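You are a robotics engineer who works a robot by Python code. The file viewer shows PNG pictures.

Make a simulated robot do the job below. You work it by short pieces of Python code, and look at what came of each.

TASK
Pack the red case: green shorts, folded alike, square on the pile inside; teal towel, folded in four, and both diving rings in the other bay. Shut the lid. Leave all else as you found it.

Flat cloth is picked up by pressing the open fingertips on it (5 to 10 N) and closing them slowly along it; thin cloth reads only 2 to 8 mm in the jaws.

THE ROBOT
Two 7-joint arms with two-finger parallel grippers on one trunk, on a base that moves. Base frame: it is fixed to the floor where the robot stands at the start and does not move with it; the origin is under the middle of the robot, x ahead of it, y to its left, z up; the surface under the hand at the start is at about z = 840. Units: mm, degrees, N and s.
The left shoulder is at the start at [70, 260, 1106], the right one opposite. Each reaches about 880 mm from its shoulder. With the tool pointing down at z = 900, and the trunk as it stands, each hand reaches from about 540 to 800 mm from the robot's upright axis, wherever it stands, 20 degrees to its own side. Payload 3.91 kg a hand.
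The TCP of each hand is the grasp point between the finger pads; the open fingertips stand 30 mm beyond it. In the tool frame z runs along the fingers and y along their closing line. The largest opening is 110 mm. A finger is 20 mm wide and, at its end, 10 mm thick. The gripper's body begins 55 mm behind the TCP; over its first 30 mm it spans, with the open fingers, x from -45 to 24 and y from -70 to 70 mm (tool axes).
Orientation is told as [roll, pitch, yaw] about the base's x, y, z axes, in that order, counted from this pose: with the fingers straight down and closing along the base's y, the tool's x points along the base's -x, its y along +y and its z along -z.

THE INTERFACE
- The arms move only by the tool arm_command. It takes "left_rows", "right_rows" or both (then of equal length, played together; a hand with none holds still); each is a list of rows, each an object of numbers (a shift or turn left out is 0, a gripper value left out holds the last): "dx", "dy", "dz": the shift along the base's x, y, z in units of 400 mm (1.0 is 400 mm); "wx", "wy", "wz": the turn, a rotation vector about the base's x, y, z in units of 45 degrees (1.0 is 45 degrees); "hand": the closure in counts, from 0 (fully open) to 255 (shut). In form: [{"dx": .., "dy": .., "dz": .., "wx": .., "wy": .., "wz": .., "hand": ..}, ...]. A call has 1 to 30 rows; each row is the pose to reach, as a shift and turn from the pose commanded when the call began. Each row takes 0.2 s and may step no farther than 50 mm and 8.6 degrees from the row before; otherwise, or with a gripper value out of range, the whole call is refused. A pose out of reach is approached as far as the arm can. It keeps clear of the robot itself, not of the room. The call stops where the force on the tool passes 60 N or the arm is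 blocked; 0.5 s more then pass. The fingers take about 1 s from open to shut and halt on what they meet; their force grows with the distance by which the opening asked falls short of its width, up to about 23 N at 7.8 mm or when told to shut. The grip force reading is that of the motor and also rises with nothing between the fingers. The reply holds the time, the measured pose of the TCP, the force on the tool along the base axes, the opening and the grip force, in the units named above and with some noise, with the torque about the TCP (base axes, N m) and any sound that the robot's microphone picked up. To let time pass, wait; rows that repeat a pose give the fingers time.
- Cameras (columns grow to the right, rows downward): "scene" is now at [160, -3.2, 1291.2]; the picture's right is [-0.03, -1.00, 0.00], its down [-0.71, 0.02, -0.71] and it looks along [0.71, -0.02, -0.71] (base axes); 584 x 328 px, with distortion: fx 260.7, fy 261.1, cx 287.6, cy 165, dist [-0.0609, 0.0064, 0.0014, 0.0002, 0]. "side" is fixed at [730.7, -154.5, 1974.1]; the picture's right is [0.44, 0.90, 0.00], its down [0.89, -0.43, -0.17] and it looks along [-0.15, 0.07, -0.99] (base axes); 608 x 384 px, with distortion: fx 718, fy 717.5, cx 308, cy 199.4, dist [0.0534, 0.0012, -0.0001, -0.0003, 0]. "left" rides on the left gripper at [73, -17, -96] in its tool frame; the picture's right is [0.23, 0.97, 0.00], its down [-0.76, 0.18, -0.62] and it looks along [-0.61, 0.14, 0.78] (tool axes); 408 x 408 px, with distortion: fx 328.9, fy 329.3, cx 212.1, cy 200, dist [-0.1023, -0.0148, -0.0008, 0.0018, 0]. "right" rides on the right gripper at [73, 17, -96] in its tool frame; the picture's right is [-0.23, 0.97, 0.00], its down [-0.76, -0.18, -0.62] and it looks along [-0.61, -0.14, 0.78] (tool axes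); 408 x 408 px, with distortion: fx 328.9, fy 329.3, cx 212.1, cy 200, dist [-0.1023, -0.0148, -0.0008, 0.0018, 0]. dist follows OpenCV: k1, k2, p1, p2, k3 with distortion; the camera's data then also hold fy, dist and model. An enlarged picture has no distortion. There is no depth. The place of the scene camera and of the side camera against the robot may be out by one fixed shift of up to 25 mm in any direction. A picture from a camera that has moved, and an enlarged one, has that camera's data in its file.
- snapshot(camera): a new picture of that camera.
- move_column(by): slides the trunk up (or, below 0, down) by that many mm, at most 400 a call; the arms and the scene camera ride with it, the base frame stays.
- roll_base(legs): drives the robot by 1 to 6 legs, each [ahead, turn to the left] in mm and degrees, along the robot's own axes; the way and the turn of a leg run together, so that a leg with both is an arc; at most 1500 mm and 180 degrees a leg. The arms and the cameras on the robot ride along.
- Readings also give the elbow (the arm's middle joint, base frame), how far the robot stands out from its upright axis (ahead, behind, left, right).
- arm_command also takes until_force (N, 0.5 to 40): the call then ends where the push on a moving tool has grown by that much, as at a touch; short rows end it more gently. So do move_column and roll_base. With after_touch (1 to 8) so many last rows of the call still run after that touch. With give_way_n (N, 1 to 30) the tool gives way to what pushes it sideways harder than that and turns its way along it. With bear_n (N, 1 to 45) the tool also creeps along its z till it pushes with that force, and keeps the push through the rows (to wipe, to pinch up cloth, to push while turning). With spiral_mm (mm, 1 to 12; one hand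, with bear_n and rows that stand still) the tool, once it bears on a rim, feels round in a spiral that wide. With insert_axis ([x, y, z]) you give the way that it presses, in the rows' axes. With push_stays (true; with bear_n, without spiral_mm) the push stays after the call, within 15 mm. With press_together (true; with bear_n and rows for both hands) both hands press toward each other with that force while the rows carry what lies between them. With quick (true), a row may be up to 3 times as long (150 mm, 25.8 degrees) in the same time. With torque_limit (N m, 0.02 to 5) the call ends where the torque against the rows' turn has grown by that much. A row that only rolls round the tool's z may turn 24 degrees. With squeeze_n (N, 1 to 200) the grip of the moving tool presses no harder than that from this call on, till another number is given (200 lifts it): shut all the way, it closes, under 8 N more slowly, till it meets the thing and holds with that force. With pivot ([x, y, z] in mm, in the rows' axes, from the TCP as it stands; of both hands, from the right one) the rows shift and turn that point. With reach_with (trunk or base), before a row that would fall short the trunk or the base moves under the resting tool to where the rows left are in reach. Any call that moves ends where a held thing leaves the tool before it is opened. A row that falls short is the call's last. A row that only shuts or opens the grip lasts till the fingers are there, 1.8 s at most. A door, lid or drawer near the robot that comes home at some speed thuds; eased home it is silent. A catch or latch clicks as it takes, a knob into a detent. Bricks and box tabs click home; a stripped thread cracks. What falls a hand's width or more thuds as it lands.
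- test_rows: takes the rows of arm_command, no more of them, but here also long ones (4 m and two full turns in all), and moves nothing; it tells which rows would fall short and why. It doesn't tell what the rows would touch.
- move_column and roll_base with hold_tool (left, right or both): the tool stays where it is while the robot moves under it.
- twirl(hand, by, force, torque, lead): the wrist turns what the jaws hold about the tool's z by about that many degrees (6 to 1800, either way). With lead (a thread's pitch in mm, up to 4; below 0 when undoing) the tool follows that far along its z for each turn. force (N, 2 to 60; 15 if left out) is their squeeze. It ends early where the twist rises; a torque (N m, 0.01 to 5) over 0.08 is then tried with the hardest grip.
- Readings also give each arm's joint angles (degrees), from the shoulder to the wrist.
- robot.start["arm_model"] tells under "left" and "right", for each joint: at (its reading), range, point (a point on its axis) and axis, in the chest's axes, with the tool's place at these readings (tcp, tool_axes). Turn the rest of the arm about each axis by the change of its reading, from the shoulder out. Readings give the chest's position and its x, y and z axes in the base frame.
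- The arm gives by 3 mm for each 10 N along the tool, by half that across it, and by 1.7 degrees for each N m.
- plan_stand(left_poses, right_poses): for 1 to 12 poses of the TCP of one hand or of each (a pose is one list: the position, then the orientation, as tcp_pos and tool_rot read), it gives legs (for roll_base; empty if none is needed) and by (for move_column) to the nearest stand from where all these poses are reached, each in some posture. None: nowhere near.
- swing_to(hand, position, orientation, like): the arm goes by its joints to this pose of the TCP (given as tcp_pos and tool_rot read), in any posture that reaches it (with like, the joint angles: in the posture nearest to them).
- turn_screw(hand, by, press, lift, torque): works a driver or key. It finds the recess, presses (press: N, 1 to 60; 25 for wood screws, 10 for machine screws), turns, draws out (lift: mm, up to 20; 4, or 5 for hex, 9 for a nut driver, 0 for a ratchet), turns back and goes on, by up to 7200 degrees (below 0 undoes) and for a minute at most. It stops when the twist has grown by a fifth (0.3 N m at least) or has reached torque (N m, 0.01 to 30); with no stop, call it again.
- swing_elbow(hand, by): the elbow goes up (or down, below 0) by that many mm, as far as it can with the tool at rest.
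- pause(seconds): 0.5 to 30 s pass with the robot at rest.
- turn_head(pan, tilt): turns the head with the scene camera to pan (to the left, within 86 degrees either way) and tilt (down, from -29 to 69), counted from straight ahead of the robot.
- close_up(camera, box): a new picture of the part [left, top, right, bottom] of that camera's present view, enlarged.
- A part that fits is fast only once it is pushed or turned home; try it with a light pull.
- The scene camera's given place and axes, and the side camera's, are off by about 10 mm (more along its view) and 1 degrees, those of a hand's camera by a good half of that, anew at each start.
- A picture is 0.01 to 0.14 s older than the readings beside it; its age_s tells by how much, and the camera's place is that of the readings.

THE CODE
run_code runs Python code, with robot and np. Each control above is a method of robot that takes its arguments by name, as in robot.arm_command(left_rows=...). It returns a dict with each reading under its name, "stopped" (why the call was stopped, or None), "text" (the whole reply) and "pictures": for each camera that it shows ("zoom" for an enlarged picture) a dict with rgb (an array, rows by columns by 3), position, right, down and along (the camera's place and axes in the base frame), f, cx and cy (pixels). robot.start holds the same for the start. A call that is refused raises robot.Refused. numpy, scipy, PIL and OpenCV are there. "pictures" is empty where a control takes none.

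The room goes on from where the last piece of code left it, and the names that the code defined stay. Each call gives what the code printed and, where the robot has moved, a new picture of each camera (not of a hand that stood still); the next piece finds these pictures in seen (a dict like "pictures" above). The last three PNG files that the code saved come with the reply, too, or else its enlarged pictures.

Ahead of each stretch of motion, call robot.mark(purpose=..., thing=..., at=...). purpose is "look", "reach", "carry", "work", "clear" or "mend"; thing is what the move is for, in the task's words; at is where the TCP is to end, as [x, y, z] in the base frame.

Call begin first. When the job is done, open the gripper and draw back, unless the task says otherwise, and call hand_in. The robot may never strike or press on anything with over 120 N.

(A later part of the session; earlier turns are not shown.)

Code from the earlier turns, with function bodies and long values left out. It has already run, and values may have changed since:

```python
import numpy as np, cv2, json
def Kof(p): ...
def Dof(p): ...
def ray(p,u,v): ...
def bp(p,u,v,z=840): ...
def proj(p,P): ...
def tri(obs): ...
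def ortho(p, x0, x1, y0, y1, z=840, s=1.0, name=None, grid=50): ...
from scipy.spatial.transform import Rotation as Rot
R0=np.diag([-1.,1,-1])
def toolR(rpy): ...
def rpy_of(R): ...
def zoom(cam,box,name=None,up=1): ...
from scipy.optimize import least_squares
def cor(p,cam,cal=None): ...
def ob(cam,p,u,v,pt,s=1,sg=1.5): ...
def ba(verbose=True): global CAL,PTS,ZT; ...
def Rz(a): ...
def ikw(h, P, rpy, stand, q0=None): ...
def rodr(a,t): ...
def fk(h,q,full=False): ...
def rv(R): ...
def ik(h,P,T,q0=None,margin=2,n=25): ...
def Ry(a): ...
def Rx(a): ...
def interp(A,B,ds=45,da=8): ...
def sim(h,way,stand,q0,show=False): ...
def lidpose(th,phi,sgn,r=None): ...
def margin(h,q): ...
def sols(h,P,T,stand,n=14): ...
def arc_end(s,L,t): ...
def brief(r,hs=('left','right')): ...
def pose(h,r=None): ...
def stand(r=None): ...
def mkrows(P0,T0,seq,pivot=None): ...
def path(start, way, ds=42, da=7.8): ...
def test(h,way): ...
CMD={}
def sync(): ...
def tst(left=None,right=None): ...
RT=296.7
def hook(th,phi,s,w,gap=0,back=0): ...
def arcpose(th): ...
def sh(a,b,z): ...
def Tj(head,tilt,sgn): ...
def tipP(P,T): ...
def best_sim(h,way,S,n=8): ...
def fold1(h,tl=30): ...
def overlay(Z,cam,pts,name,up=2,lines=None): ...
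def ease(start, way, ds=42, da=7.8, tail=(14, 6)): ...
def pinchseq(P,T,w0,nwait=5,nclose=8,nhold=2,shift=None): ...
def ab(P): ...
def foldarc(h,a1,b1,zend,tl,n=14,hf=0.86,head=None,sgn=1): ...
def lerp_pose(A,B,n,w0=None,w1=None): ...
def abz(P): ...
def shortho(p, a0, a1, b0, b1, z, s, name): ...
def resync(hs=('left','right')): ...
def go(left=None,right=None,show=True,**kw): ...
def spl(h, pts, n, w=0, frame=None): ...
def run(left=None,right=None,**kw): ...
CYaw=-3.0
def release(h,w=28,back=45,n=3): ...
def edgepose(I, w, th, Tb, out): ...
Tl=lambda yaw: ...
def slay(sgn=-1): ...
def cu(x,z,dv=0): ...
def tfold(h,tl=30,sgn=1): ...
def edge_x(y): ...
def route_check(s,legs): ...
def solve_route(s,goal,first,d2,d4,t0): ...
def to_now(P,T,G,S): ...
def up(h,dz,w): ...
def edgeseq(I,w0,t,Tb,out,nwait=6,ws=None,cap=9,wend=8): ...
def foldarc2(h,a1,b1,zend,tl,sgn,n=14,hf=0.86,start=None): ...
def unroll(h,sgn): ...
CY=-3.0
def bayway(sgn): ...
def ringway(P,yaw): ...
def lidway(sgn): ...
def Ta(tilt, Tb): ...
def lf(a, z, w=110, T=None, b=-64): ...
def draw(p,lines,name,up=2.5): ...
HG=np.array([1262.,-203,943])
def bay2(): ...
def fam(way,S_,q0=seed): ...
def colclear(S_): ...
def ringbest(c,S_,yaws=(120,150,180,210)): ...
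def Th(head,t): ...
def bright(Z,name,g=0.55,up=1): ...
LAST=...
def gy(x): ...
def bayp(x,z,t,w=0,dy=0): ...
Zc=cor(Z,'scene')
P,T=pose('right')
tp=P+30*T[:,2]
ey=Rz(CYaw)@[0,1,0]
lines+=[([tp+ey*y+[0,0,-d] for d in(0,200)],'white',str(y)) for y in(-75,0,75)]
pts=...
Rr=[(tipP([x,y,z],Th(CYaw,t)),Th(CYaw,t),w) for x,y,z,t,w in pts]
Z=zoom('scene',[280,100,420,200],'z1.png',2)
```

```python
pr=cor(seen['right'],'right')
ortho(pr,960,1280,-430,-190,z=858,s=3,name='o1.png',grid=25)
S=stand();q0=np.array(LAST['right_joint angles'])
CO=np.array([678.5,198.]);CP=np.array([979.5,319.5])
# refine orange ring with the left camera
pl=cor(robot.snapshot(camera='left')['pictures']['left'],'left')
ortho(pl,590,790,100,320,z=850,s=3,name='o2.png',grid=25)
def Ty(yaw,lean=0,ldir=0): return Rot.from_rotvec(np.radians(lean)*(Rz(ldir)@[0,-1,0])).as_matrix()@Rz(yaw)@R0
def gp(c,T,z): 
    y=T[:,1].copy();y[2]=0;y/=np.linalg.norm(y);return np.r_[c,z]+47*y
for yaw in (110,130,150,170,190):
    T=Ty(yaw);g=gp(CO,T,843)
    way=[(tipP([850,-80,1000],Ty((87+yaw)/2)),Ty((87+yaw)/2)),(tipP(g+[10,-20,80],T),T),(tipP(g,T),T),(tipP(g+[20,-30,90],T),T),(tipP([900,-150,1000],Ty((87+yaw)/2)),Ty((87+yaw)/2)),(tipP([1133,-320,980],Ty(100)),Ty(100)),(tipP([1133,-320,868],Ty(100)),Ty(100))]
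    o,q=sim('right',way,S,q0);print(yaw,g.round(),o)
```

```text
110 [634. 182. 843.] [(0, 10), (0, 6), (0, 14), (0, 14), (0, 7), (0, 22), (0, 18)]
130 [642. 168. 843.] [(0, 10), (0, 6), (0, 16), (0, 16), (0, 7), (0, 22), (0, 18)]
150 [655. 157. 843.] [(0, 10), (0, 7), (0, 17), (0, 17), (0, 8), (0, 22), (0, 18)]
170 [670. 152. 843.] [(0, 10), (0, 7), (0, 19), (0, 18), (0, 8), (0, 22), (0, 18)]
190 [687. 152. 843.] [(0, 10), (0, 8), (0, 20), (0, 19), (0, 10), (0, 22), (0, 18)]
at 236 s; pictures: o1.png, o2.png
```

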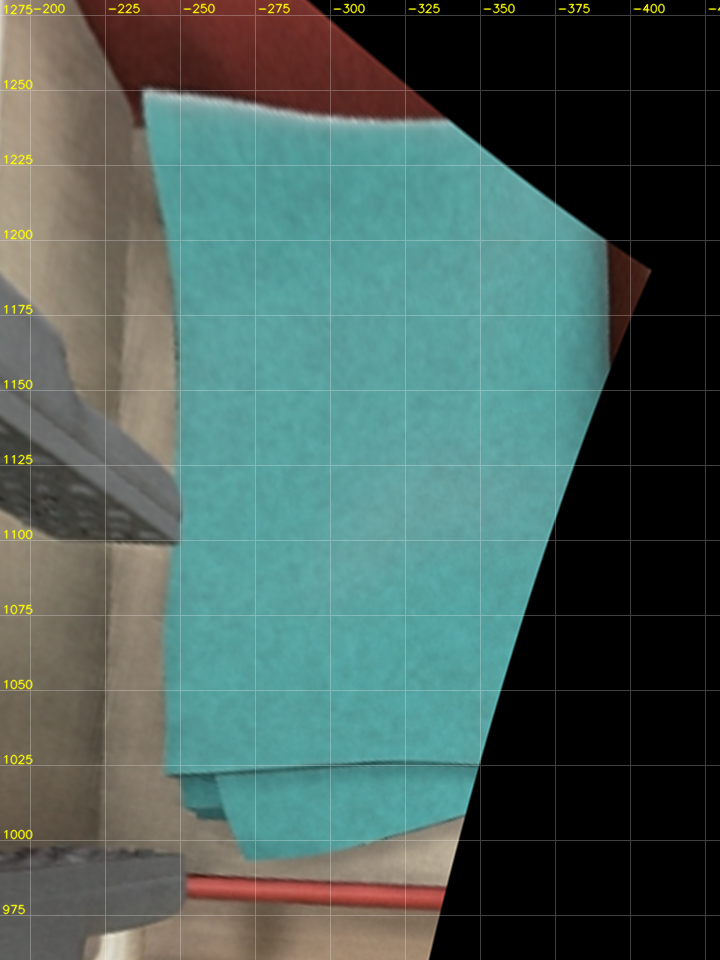

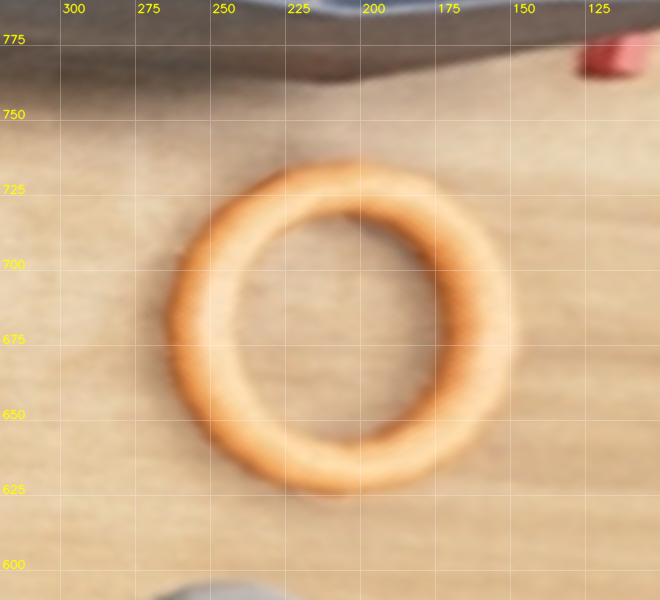

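```python
resync()
CO=np.array([679,201.]);TO=Ty(115);g=gp(CO,TO,843.5);print(g)
def stepck(seq,h='right'):
    s=[CMD[h]]+list(seq)
    return [round(np.linalg.norm(a[0]-b[0])) for a,b in zip(s[1:],s[:-1])],round(max(np.degrees(np.linalg.norm(rv(a[1]@b[1].T))) for a,b in zip(s[1:],s[:-1])),1)
def smooth(h,pts,vmax=46,w=None,acc=14,vend=8):
    # spline through the tip points, stepped by arc length with a speed ramp
    dense=spl(h,pts,400);P=np.array([CMD[h][0]]+[d[0] for d in dense]);Ts=[CMD[h][1]]+[d[1] for d in dense]
    ang=np.array([np.degrees(np.linalg.norm(rv(a@b.T))) for a,b in zip(Ts[1:],Ts[:-1])])
    s=np.r_[0,np.cumsum(np.maximum(np.linalg.norm(np.diff(P,axis=0),axis=1),ang*vmax/7.8))]
    for n in range(2,80):
        v=np.minimum(vmax,np.minimum(acc*np.arange(1,n+1)+4,vend+acc*0.7*np.arange(n)[::-1]))
        if v.sum()>=s[-1]: break
    u=np.cumsum(v)/v.sum()*s[-1];out=[]
    for k,x in enumerate(u):
        f=np.interp(x,s,np.arange(len(s)));i=min(int(f),len(s)-2);t=f-i
        out.append((P[i]*(1-t)+P[i+1]*t,Ts[i+1] if t>0.5 else Ts[i],w))
    out[-1]=(P[-1],Ts[-1],w)
    return out
Rr=smooth('right',[((930,-205,990),Ty(93,4,-3)),((800,-30,945),Ty(103)),((680,125,908),Ty(112)),(g+[3,-4,38],TO),(g,TO)],w=50)
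print(stepck(Rr));o,q=sim('right',Rr[::3]+Rr[-1:],stand(),LAST['right_joint angles']);print(o)
robot.mark(purpose='reach',thing='orange diving ring',at=Rr[-1][0].round().tolist())
r=run(right=Rr+[(Rr[-1][0],TO,0)])
```

```text
[636.40353401 181.1369417  843.5       ]
([17, 30, 44, 44, 44, 44, 44, 44, 44, 44, 44, 44, 44, 44, 36, 25, 17, 8], np.float64(2.4))
[(0, 24), (0, 21), (0, 13), (0, 11), (0, 13), (0, 14), (0, 16)]
t=240.8 stopped=None base=[410.5, 92.8, 25.0] chestz=1416.5
 right p=[636.2, 181.4, 873.4] r=[0.2, 0.1, 115.0] F=[0.1, 0.1, 0.4] M=[-0.06, 0.03, 0.01] open=18.9 gf=22.6 q=[61, -8, -125, 103, -66, -34, 112]
 right joints allow a turn about the tool's z of: [60.0, -290.0]
at 241 s; pictures: scene, right, side
```

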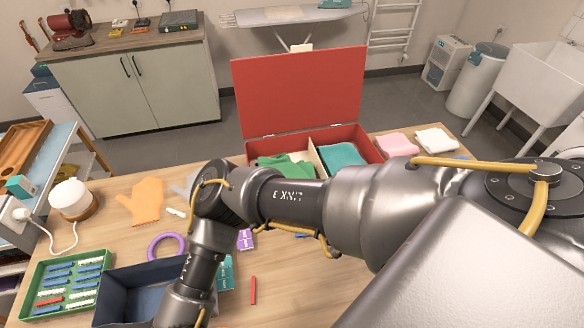

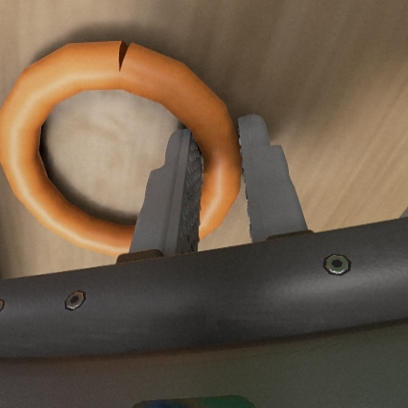

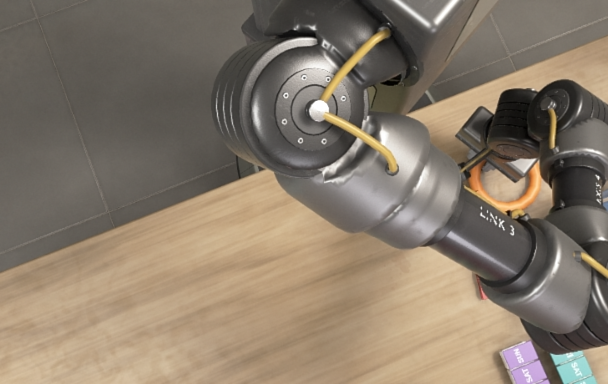

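```python
pr=cor(seen['right'],'right')
pts_=np.array([bp(pr,u,v,851)[:2] for u,v in[(22,150),(60,75),(123,63),(190,95),(75,220),(120,238)]])
f=least_squares(lambda c:np.linalg.norm(pts_-c,axis=1)-47,CO);print('ring centre',f.x.round(1),f.fun.round(1))
resync();P,T=CMD['right'];off=T.T@(np.r_[f.x,843.5]-(P+30*T[:,2]));print('offset in tool',off.round(1))
TB=Ty(95);gB=np.array([1174,-321,870.])-TB@np.r_[off[:2],0];print(gB)
Rr=smooth('right',[((638,168,872),TO),((660,95,912),Ty(113)),((745,-35,950),Ty(108)),((880,-185,985),Ty(102)),((1030,-290,990),Ty(97)),(gB+[-14,3,85],TB),(gB+[-1,0,35],TB),(gB,TB)],w=0)
print(stepck(Rr));o,q=sim('right',Rr[::3]+Rr[-1:],stand(),LAST['right_joint angles']);print(o)
for p,T_,_ in Rr[-10:]: print((p+30*T_[:,2]).round())
robot.mark(purpose='carry',thing='orange diving ring',at=Rr[-1][0].round().tolist())
if np.linalg.norm(off[:2]-[0,-47])<8:
    r=run(right=Rr)
    Z=zoom('scene',[280,100,420,200],'z1.png',2)
```

```text
ring centre [672.9 198.7] [ 0.3 -0.5 -0.9 -2.7 -2.1 -1.9]
offset in tool [ -0.3 -40.7  -0.2]
[1133.49139705 -324.80102944  870.        ]
([17, 31, 45, 45, 45, 45, 45, 45, 45, 45, 45, 45, 45, 45, 45, 45, 45, 45, 36, 27, 17, 8], np.float64(1.5))
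[(0, 15), (0, 13), (0, 4), (0, 4), (0, 15), (0, 23), (0, 27), (0, 17), (0, 17)]
[ 927. -223.  987.]
[ 963. -250.  989.]
[1001. -274.  990.]
[1041. -295.  989.]
[1082. -310.  979.]
[1119. -322.  957.]
[1130. -324.  922.]
[1133. -325.  895.]
[1133. -325.  878.]
[1133. -325.  870.]
t=245.7 stopped=None base=[410.5, 92.8, 25.0] chestz=1414.2
 right p=[1133.4, -325.0, 900.3] r=[-0.2, 0.0, 94.8] F=[0.0, 0.5, 0.8] M=[-0.09, -0.02, 0.0] open=19.2 gf=23.4 q=[63, 44, -128, 21, -41, 39, 22]
 right joints allow a turn about the tool's z of: [150.0, -210.0]
at 246 s; pictures: scene, right, side, z1.png
```

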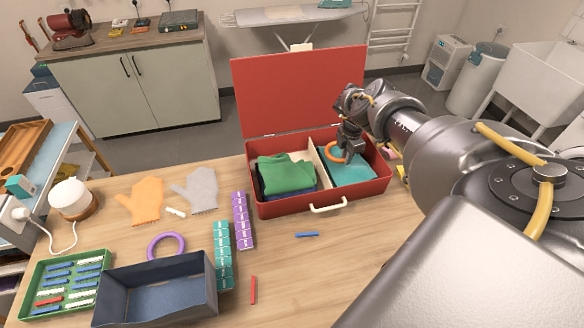

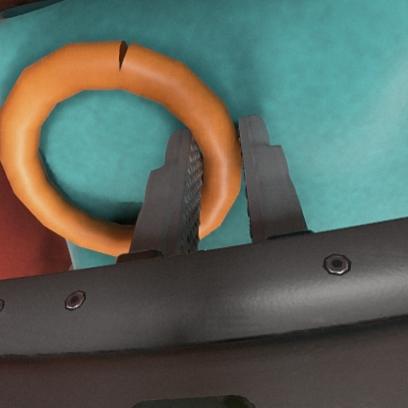

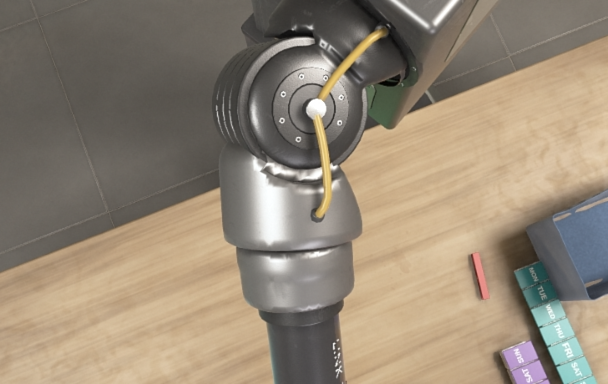

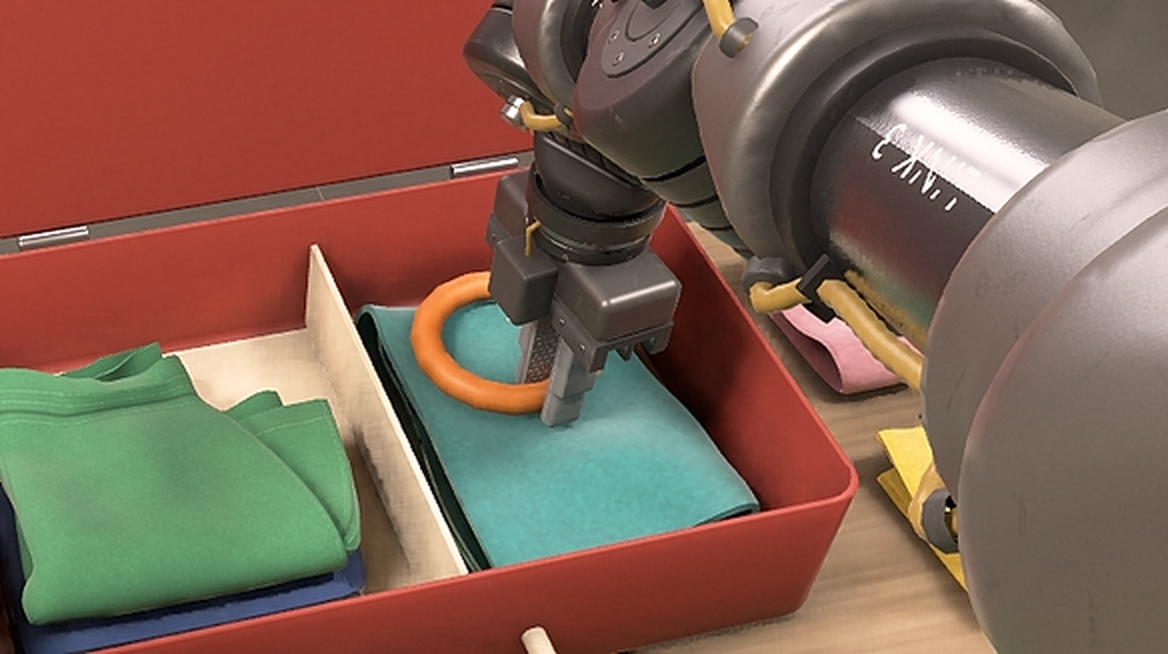

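```python
resync()
robot.mark(purpose='clear',thing='orange diving ring',at=(CMD['right'][0]+[0,0,60]).round().tolist())
P,T=CMD['right']
r=go(right=[(P+[0,0,-2],T,19),(P+[0,0,-2],T,46)],show=False)
CP=np.array([984,321.]);TP=Ty(172);g=gp(CP,TP,843.5);print(g)
Rr=smooth('right',[((1131,-323,905),Ty(96)),((1112,-290,962),Ty(104)),((1065,-140,988),Ty(128)),((1015,60,982),Ty(155)),((986,215,935),Ty(170)),(g+[1,-4,42],TP),(g,TP)],w=50)
print(stepck(Rr));o,q=sim('right',Rr[::3]+Rr[-1:],stand(),LAST['right_joint angles']);print(o)
robot.mark(purpose='reach',thing='purple diving ring',at=Rr[-1][0].round().tolist())
r=run(right=Rr+[(Rr[-1][0],TP,0)])
```

```text
[977.45886425 274.45740077 843.5       ]
([18, 31, 45, 36, 45, 45, 45, 45, 45, 45, 45, 45, 45, 45, 45, 45, 36, 27, 17, 8], np.float64(6.8))
[(0, 24), (0, 25), (0, 24), (0, 25), (0, 25), (0, 26), (0, 15), (0, 13)]
t=251.5 stopped=None base=[410.5, 92.8, 25.0] chestz=1416.0
 right p=[977.0, 274.7, 873.6] r=[0.2, 0.2, 172.1] F=[0.1, 0.8, -0.4] M=[-0.12, 0.04, 0.0] open=19.2 gf=23.3 q=[69, -10, -128, 30, -53, 16, -4]
 right joints allow a turn about the tool's z of: [190.0, -180.0]
at 252 s; pictures: scene, right, side
```

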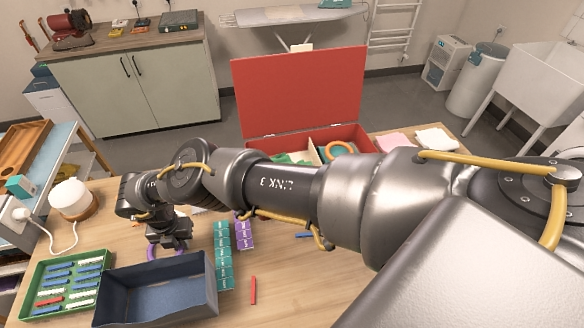

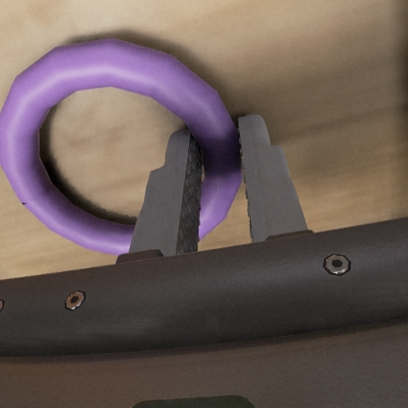

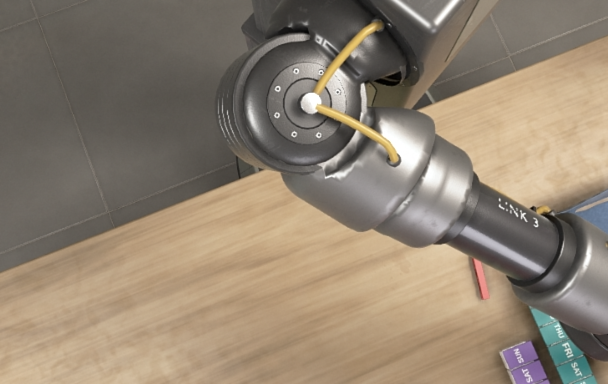

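```python
resync()
TB=Ty(168);gB=gp([1058,-312],TB,870);print(gB)
Rr=smooth('right',[((979,270,880),TP),((992,205,945),Ty(171)),((1015,60,985),Ty(170)),((1036,-150,990),Ty(169)),((1046,-315,975),TB),(gB+[0,3,55],TB),(gB,TB)],w=0)
print(stepck(Rr));o,q=sim('right',Rr[::3]+Rr[-1:],stand(),LAST['right_joint angles']);print(o)
print([(p+30*T_[:,2]).round().tolist() for p,T_,_ in Rr])
robot.mark(purpose='carry',thing='purple diving ring',at=Rr[-1][0].round().tolist())
r=run(right=Rr)
Z=zoom('scene',[280,100,420,200],'z1.png',2)
```

```text
[1048.22815053 -357.97293723  870.        ]
([18, 32, 46, 46, 46, 46, 46, 46, 46, 46, 46, 46, 46, 46, 46, 45, 37, 28, 18, 8], np.float64(0.5))
[(0, 16), (0, 25), (0, 25), (0, 25), (0, 24), (0, 26), (0, 27), (0, 27)]
[[978.0, 273.0, 861.0], [980.0, 265.0, 892.0], [987.0, 234.0, 925.0], [994.0, 196.0, 950.0], [1001.0, 154.0, 967.0], [1008.0, 110.0, 978.0], [1014.0, 65.0, 985.0], [1020.0, 19.0, 987.0], [1025.0, -26.0, 988.0], [1029.0, -72.0, 989.0], [1033.0, -118.0, 990.0], [1037.0, -164.0, 990.0], [1040.0, -210.0, 988.0], [1043.0, -255.0, 985.0], [1045.0, -301.0, 979.0], [1047.0, -340.0, 957.0], [1048.0, -355.0, 923.0], [1048.0, -357.0, 896.0], [1048.0, -358.0, 878.0], [1048.0, -358.0, 870.0]]
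t=256.0 stopped=None base=[410.5, 92.8, 25.0] chestz=1415.8
 right p=[1048.2, -358.5, 900.1] r=[-0.1, 0.0, 167.9] F=[0.3, 0.6, -0.7] M=[-0.07, 0.04, 0.0] open=18.9 gf=23.0 q=[69, 65, -124, 60, -38, 16, -48]
 right joints allow a turn about the tool's z of: [250.0, -130.0]
at 256 s; pictures: scene, right, side, z1.png
```

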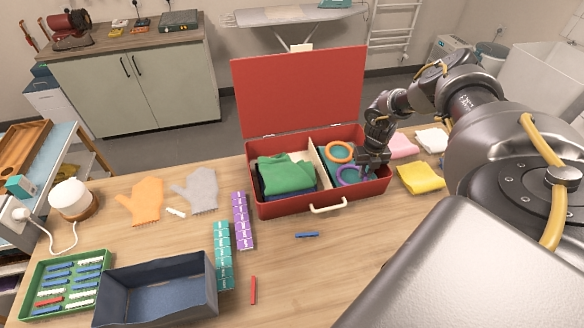

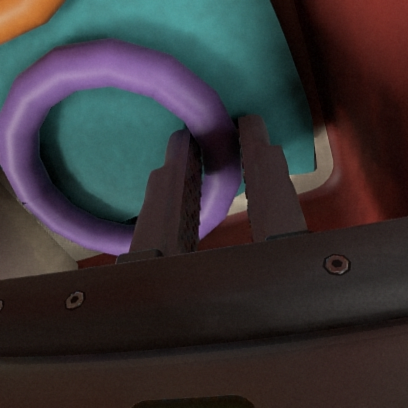

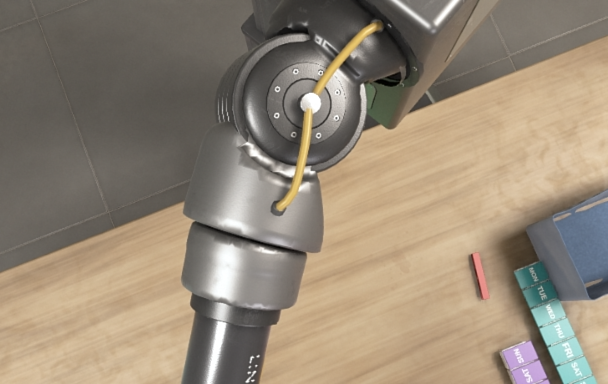

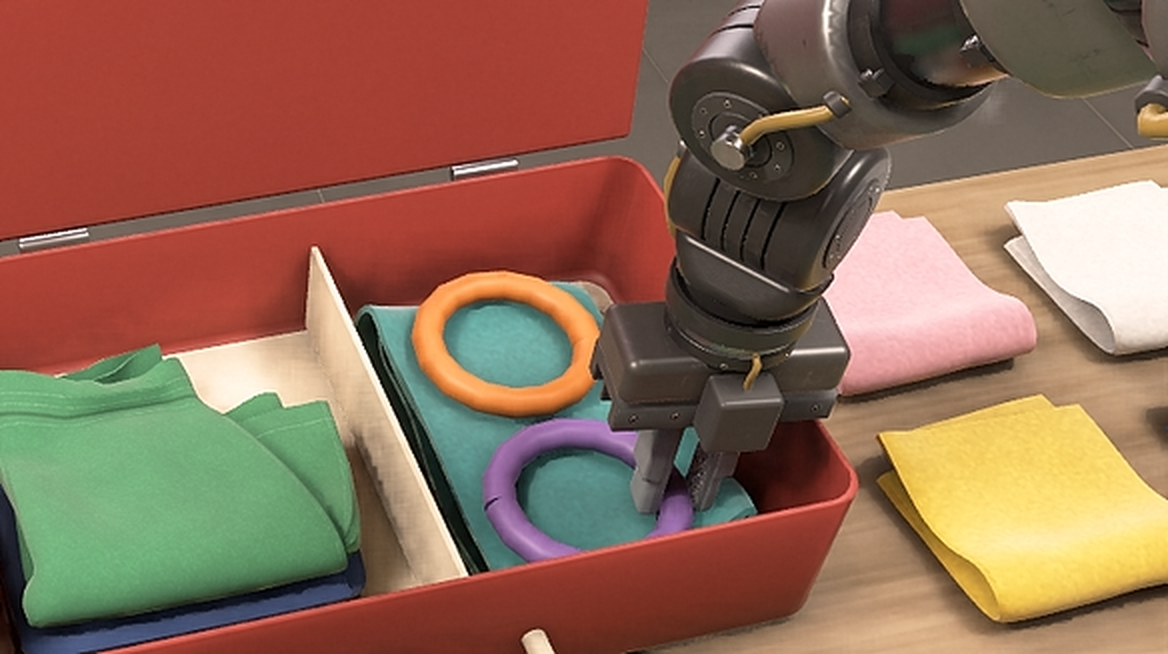

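```python
Z=zoom('scene',[270,28,340,78]);Zc=cor(Z,'scene')
def lidpt(th,r,y=0,h=0):
    a=np.radians(th);d=np.array([-np.cos(a),0,np.sin(a)]);m=np.array([np.sin(a),0,np.cos(a)])
    return HG+Rz(CY)@(r*d+h*m+np.array([0,y,0]))
draw(Zc,[([lidpt(105,r,y) for r,y in[(272,-35),(RT,-35),(RT,0),(RT,35),(272,35)]],'blue','tab'),([lidpt(105,272,y) for y in(-100,100)],'yellow','edge')],'d1.png',2)
Z=zoom('scene',[215,30,395,150]);Zc2=cor(Z,'scene')
draw(Zc2,[([lidpt(105,r,y) for r,y in[(0,-222),(272,-222),(272,222),(0,222),(0,-222)]],'blue','lid')],'d2.png',2)
S=stand();q0=np.array(LAST['right_joint angles'])
for th in (105,90,60,30,0): print(th,arcpose(th)[0].round(),np.round(rpy_of(arcpose(th)[1])))
way=[(tipP([1050,-350,960],Ty(160)),Ty(160)),(tipP([1130,-290,1100],Th(35,25)),Th(35,25)),hook(105,49,42,44,back=70)[:2]]+[arcpose(th)[:2] for th in(105,90,75,60,45,30,15,0)]+[hook(0,38,20,44,back=40)[:2]]
o,q=sim('right',way,S,q0,True)
```

```text
105 [1323. -206. 1226.] [-41.  -0.  87.]
90 [1256. -203. 1235.] [-43.   0.  87.]
60 [1127. -196. 1201.] [-46.  -0.  87.]
30 [1019. -190. 1107.] [-49.  -0.  87.]
0 [ 971. -188.  965.] [-52.   0.  87.]
[1050. -350.  990.] 0 27 [  83.   74. -119.   72.  -55.    8.  -44.] elbow [ 853. -380. 1384.]
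[1120. -297. 1127.] 0 28 [  94.   85. -105.   84.  -54.    6.   -8.] elbow [ 804. -423. 1413.]
[1277. -204. 1279.] 0 24 [ 107.   61. -104.   70.  -60.  -17.   33.] elbow [ 902. -315. 1469.]
[1323. -206. 1226.] 0 30 [  99.   55. -106.   54.  -49.  -10.   27.] elbow [ 928. -273. 1444.]
[1256. -203. 1235.] 0 30 [ 102.   66. -104.   80.  -54.  -22.   36.] elbow [ 890. -337. 1446.]
[1190. -199. 1225.] 0 26 [ 103.   74. -104.   99.  -58.  -31.   45.] elbow [ 857. -376. 1438.]
[1127. -196. 1201.] 0 25 [ 103.   79. -108.  114.  -59.  -40.   53.] elbow [ 831. -401. 1429.]
[1069. -193. 1163.] 0 19 [  98.   83. -112.  125.  -54.  -50.   57.] elbow [ 813. -416. 1415.]
[1019. -190. 1107.] 0 14 [  86.   85. -119.  130.  -26.  -63.   41.] elbow [ 796. -427. 1396.]
[ 986. -189. 1038.] 0 15 [  54.   78. -120.  127.   47.  -65.  -11.] elbow [ 810. -408. 1341.]
[ 971. -188.  965.] 0 20 [  36.   68. -112.  115.   64.  -60.  -20.] elbow [ 810. -382. 1271.]
[ 940. -186.  990.] 0 10 [  9.  67. -82. 124.  74. -57. -43.] elbow [ 756. -404. 1243.]
at 256 s; pictures: d1.png, d2.png
```

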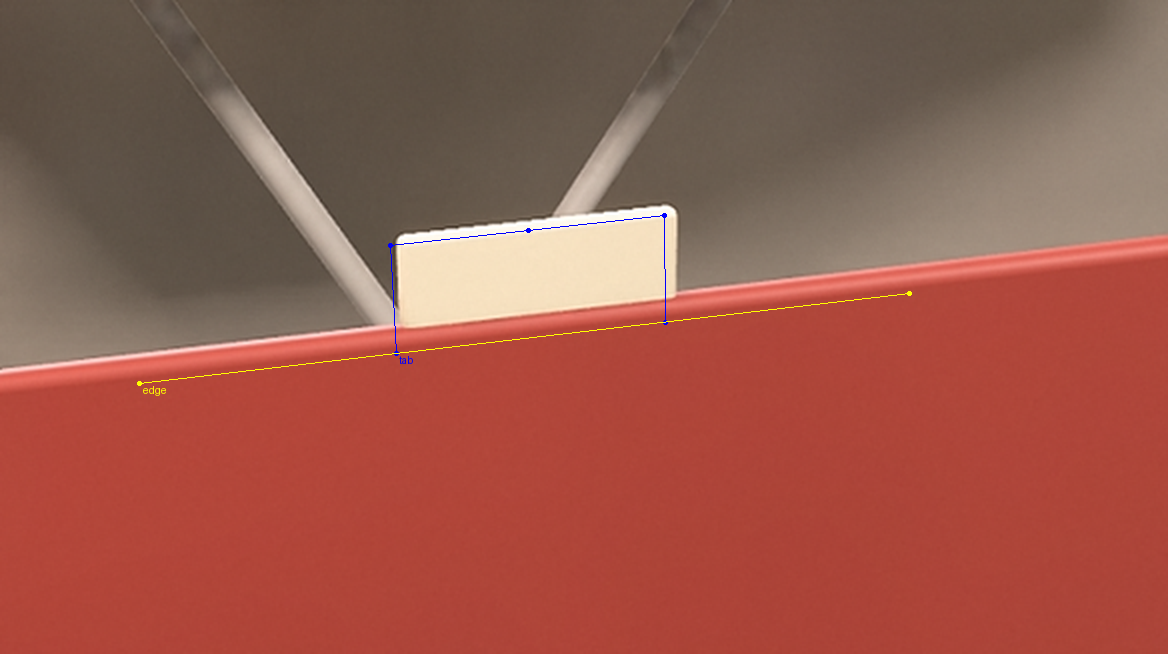

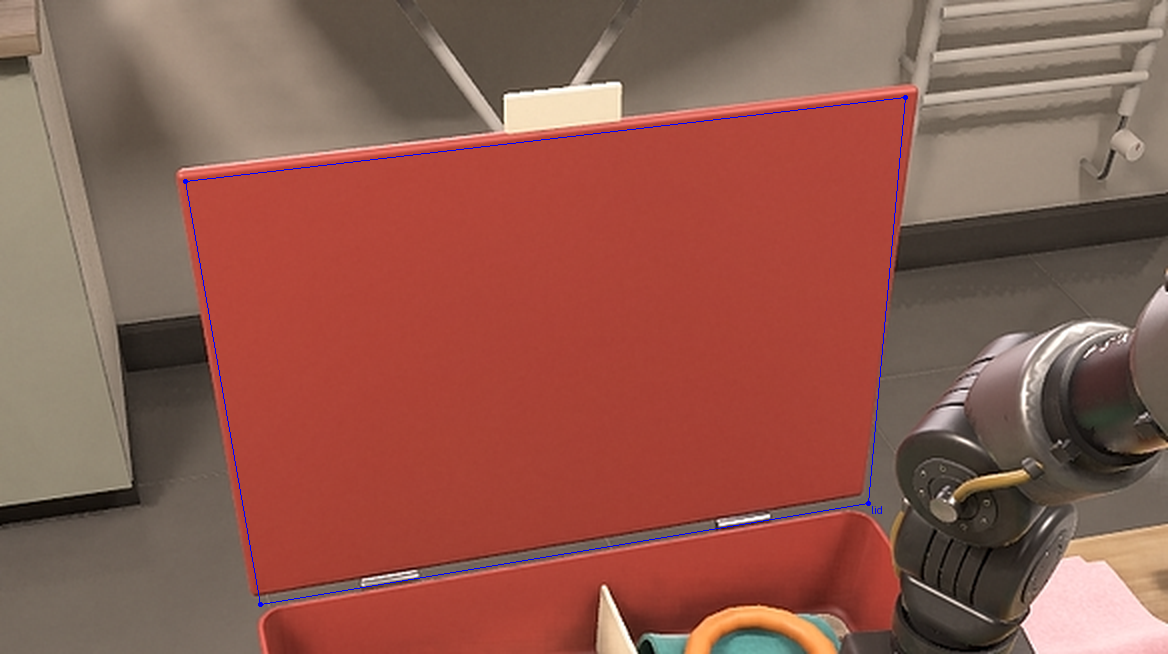

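```python
resync()
P,T=CMD['right']
robot.mark(purpose='clear',thing='purple diving ring',at=(P+[0,0,80]).round().tolist())
r=go(right=[(P+[0,2,-3],T,19),(P+[0,4,-3],T,44)],show=False)
Hs=hook(105,49,42,44,back=62);ts=Hs[0]+30*Hs[1][:,2]
Rr=smooth('right',[((1049,-353,905),Ty(167)),((1058,-345,965),Th(68,4)),((1125,-295,1090),Th(36,22)),((1215,-236,1200),Th(8,36)),(ts,Hs[1])],w=44)
print(stepck(Rr))
print(tst(right=Rr+[arcpose(th) for th in(105,90,75,60,45,30,15,0)]))
robot.mark(purpose='reach',thing='lid',at=arcpose(105)[0].round().tolist())
r=run(right=Rr)
```

```text
([17, 28, 42, 26, 26, 31, 33, 32, 34, 37, 37, 33, 35, 35, 26, 17, 8], np.float64(7.4))
every row is in reach
t=260.8 stopped=None base=[410.5, 92.8, 25.0] chestz=1416.1
 right p=[1282.8, -203.3, 1273.0] r=[-40.8, 0.0, 87.1] F=[0.7, 1.5, 0.1] M=[-0.15, 0.09, -0.14] open=44.1 gf=0.0 q=[104, 61, -100, 68, -60, -17, 31]
 right joints allow a turn about the tool's z of: [150.0, -220.0]
at 261 s; pictures: scene, right, side
```

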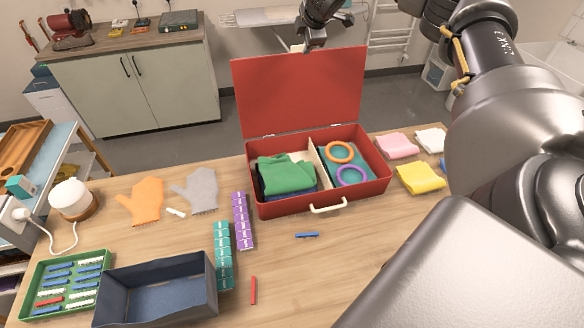

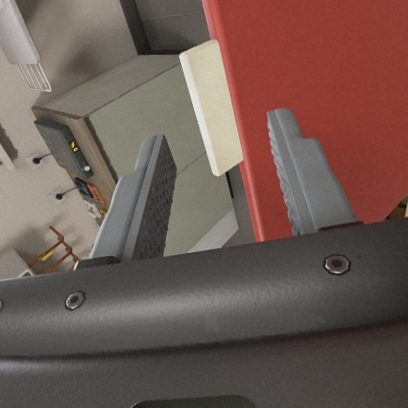

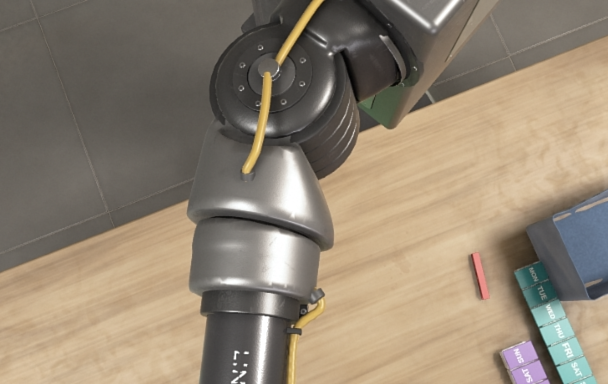

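```python
Z=zoom('scene',[235,115,400,225],'z1.png',2);ZFIN=cor(Z,'scene')
Zr=cor(zoom('right',[130,20,310,200]),'right')
draw(Zr,[([lidpt(105,r,y) for r,y in[(276,-35),(RT,-35),(RT,0),(RT,35),(276,35)]],'blue','tab'),([lidpt(105,276,y) for y in(-60,100)],'yellow','edge')],'d1.png',2)
ortho(ZFIN,960,1280,-440,50,z=885,s=2.2,name='o1.png',grid=50)
```

```text
at 261 s; pictures: z1.png, d1.png, o1.png
```

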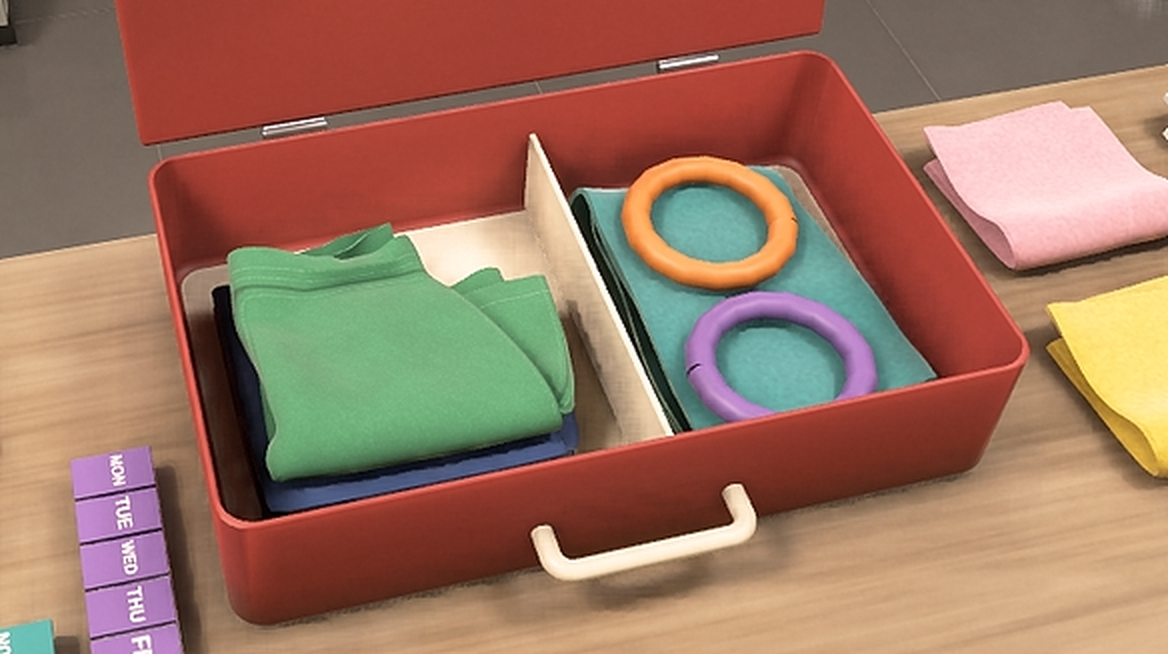

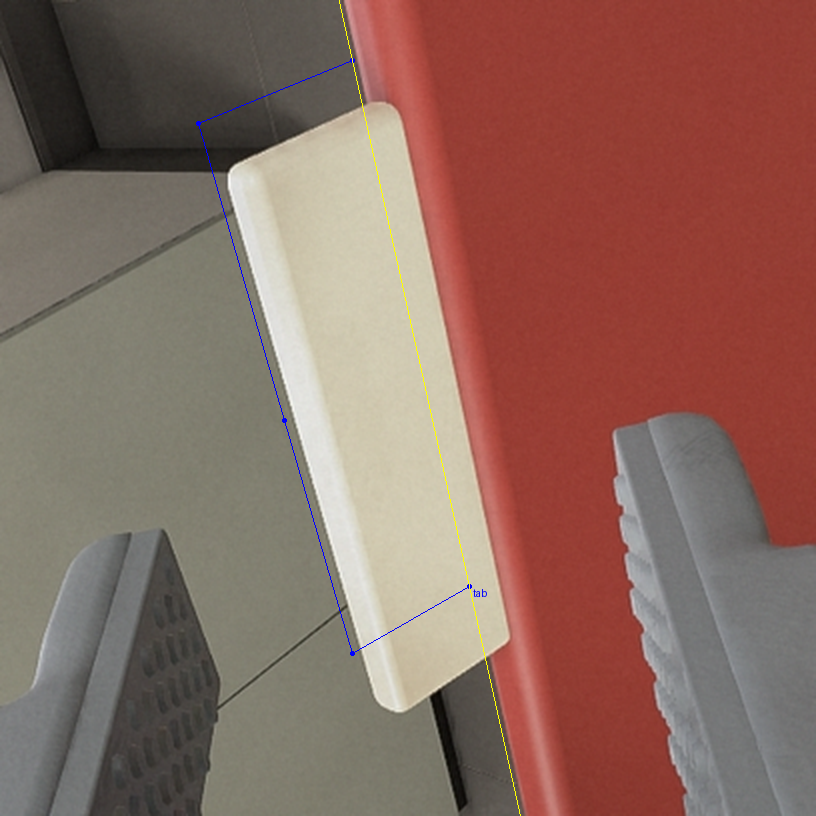

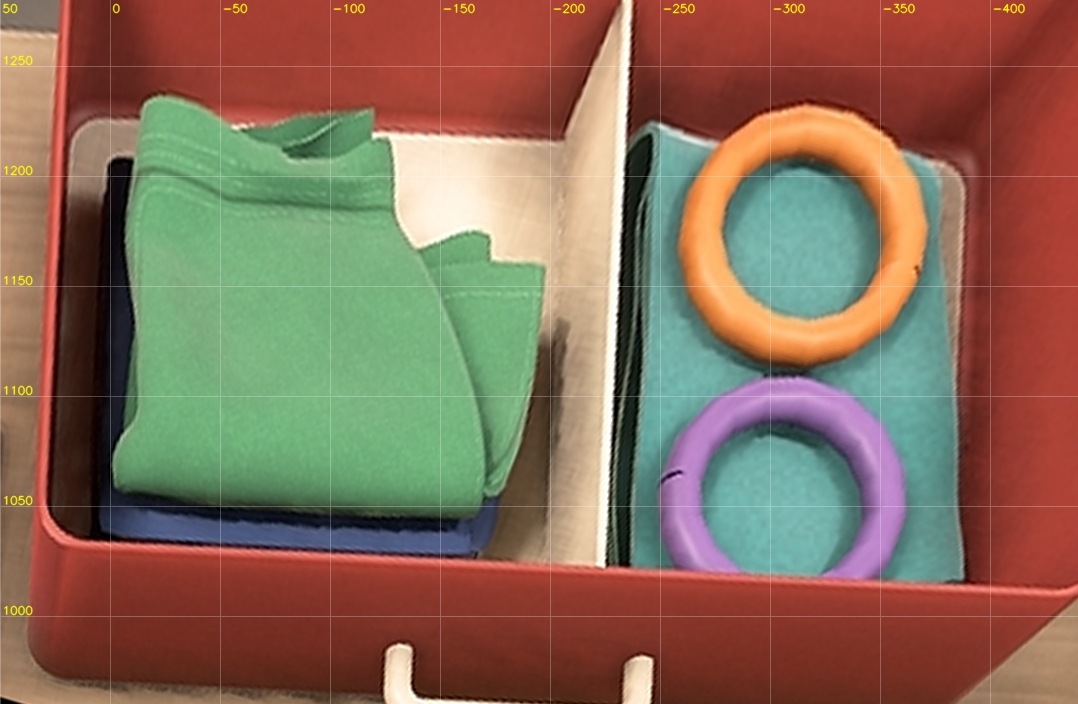

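```python
A,eA=tri([(Zc,399/2,239/2),(Zr,388/2,705/2)]);B,eB=tri([(Zc,675/2,210/2),(Zr,245/2,172/2)])
print(A.round(1),eA,B.round(1),eB,np.linalg.norm(A-B));M=(A+B)/2;print(M.round(1),'model',lidpt(105,RT).round(1))
v=Rz(-CY)@(M-HG);print(v.round(1),np.hypot(v[0],v[2]),np.degrees(np.arctan2(v[2],-v[0])))
# hinge knuckles from the scene zoom
for u,v_ in[(294,126),(688,62)]: print([bp(ZFIN,u/2,v_/2,z).round(1) for z in(940,944,948)])
P,T=pose('right');print('tab in tool',(T.T@(M-P)).round(1))
```

```text
[1328.1 -170.6 1236.3] [0.05332104985248861, 0.05332104985251712] [1322.3 -238.9 1237.1] [0.3037044225296033, 0.3037044225295998] 68.58377116310312
[1325.2 -204.8 1236.7] model [1338.7 -207.  1229.6]
[ 63.2   1.5 293.7] 300.44739228536133 102.1446872634592
[array([1275.9,  -72.3,  940. ]), array([1271.5,  -71.4,  944. ]), array([1267.1,  -70.6,  948. ])]
[array([1260.9, -332. ,  940. ]), array([1256.6, -329.4,  944. ]), array([1252.3, -326.9,  948. ])]
tab in tool [-0.7 -8.4 55.2]
at 261 s; pictures: none, as the robot has not moved
```

```python
resync()
HG=np.array([1262.,-202,943])
def lidp(th,back=0,gap=0):
    global RT
    RT=296.7+3.7*max(0,np.sin(np.radians(th)))
    h=hook(th,38+11*max(th,0)/105,20+22*min(1,max(th,0)/65),44,back=back,gap=gap);RT=296.7;return h
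E=lidp(101.3,back=3)
ap=lerp_pose(CMD['right'],E,20);ap=[(ap[k][0],ap[k][1],44) for k in(3,9,15,18,19)]
for h in ap[-2:]+[lidp(t) for t in(100,99)]: print('tab in tool',(h[1].T@(M-h[0])).round(1))
ths=[100,98.3,96,93,89.5,85.5,81,75.5,69.5,63,56.5,50,43.5,37,31,25.5,20.5,16,12,9,7,6]
Rr=ap+[lidp(t) for t in ths]
print(stepck(Rr))
robot.mark(purpose='work',thing='lid',at=lidp(-1)[0].round().tolist())
r=run(right=Rr)
Z=zoom('scene',[235,115,400,225],'z1.png',2)
```

```text
tab in tool [ -0.6 -14.8  14.4]
tab in tool [ -0.5 -15.1  12.2]
tab in tool [ -0.5 -18.8  13.9]
tab in tool [ -0.5 -21.6  17.5]
([9, 13, 13, 7, 2, 4, 8, 11, 14, 16, 18, 21, 25, 27, 30, 30, 30, 30, 33, 31, 28, 26, 23, 20, 15, 10, 5], np.float64(0.7))
t=266.6 stopped=None base=[410.5, 92.8, 25.0] chestz=1415.4
 right p=[973.7, -187.6, 994.7] r=[-51.3, 0.0, 87.1] F=[0.3, 1.8, 0.4] M=[-0.14, 0.17, -0.18] open=44.1 gf=0.2 q=[44, 71, -119, 121, 64, -62, -20]
 right joints allow a turn about the tool's z of: [190.0, -150.0]
at 267 s; pictures: scene, right, side, z1.png
```

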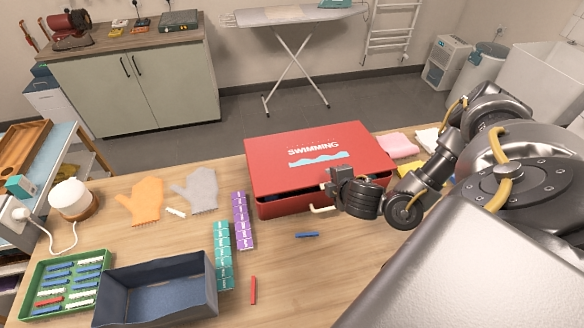

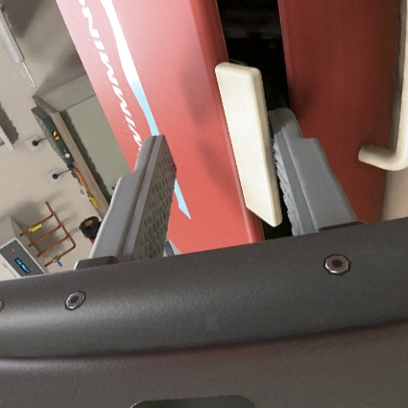

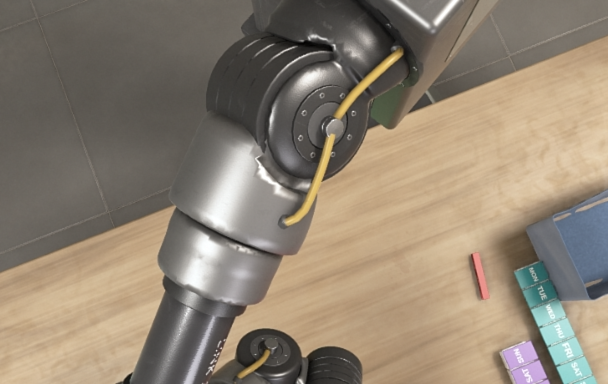

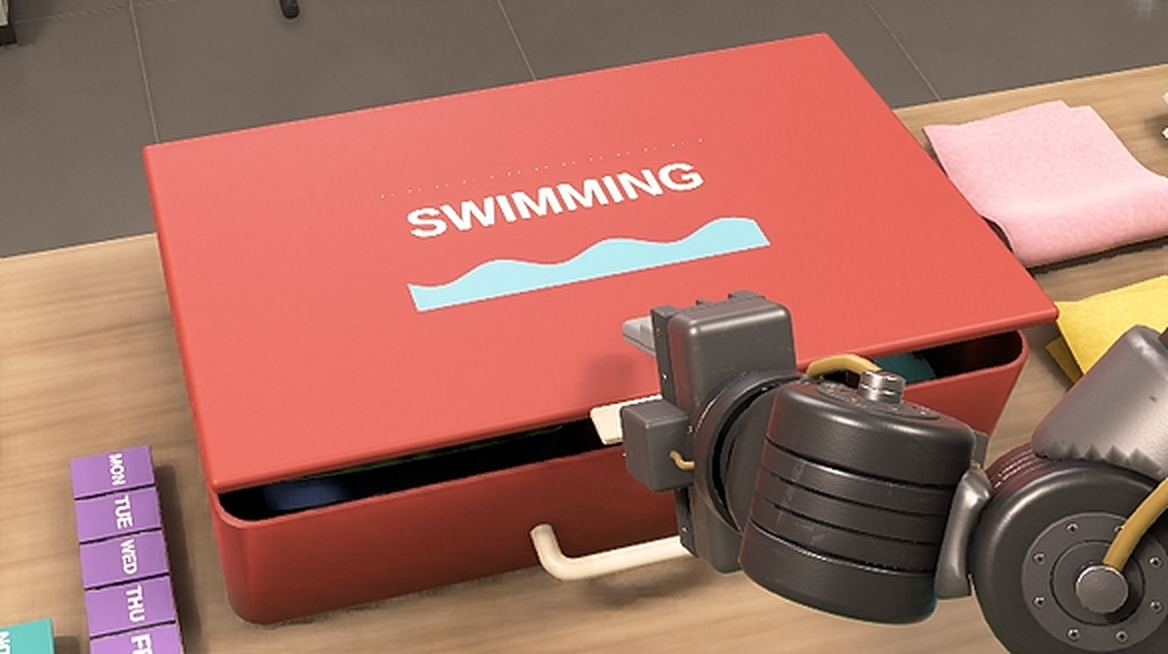

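```python
resync()
Rr=[lidp(t,back=bk) for t,bk in[(5,0.5),(4,1),(3,1.5),(2,2),(1.2,2),(0.5,2),(-0.2,2),(-0.9,2),(-1.6,2)]]
robot.mark(purpose='work',thing='lid',at=Rr[-1][0].round().tolist())
r=run(right=Rr,until_force=6)
print(r['text'][-400:])
Z=zoom('scene',[235,115,400,225],'z1.png',2)
```

```text
t=268.8 stopped=None base=[410.5, 92.8, 25.0] chestz=1415.4
 right p=[970.7, -186.3, 958.7] r=[-51.9, 0.1, 87.1] F=[1.1, 2.0, 0.1] M=[-0.17, 0.11, -0.21] open=44.1 gf=0.0 q=[40, 66, -119, 114, 66, -60, -18]
 right joints allow a turn about the tool's z of: [190.0, -160.0] | heard: click
, -18.4]
right_elbow: [820.0, -373.0, 1271.0]
right joints allow a turn about the tool's z of: [190.0, -160.0]
trunk travel left (down, up): [-926.0, 14.0]
robot x, y, heading: [410.5, 92.8, 25.0]
stands out: [520.0, 280.0, 680.0, 670.0]
chest position: [411.8, 94.2, 1415.4]
chest axes: [[0.906, 0.4232, -0.0001], [-0.4232, 0.906, 0.0], [0.0001, 0.0, 1.0]]
head pan, tilt: [-42.0, 47.9]
heard: click
at 269 s; pictures: scene, right, side, z1.png
```

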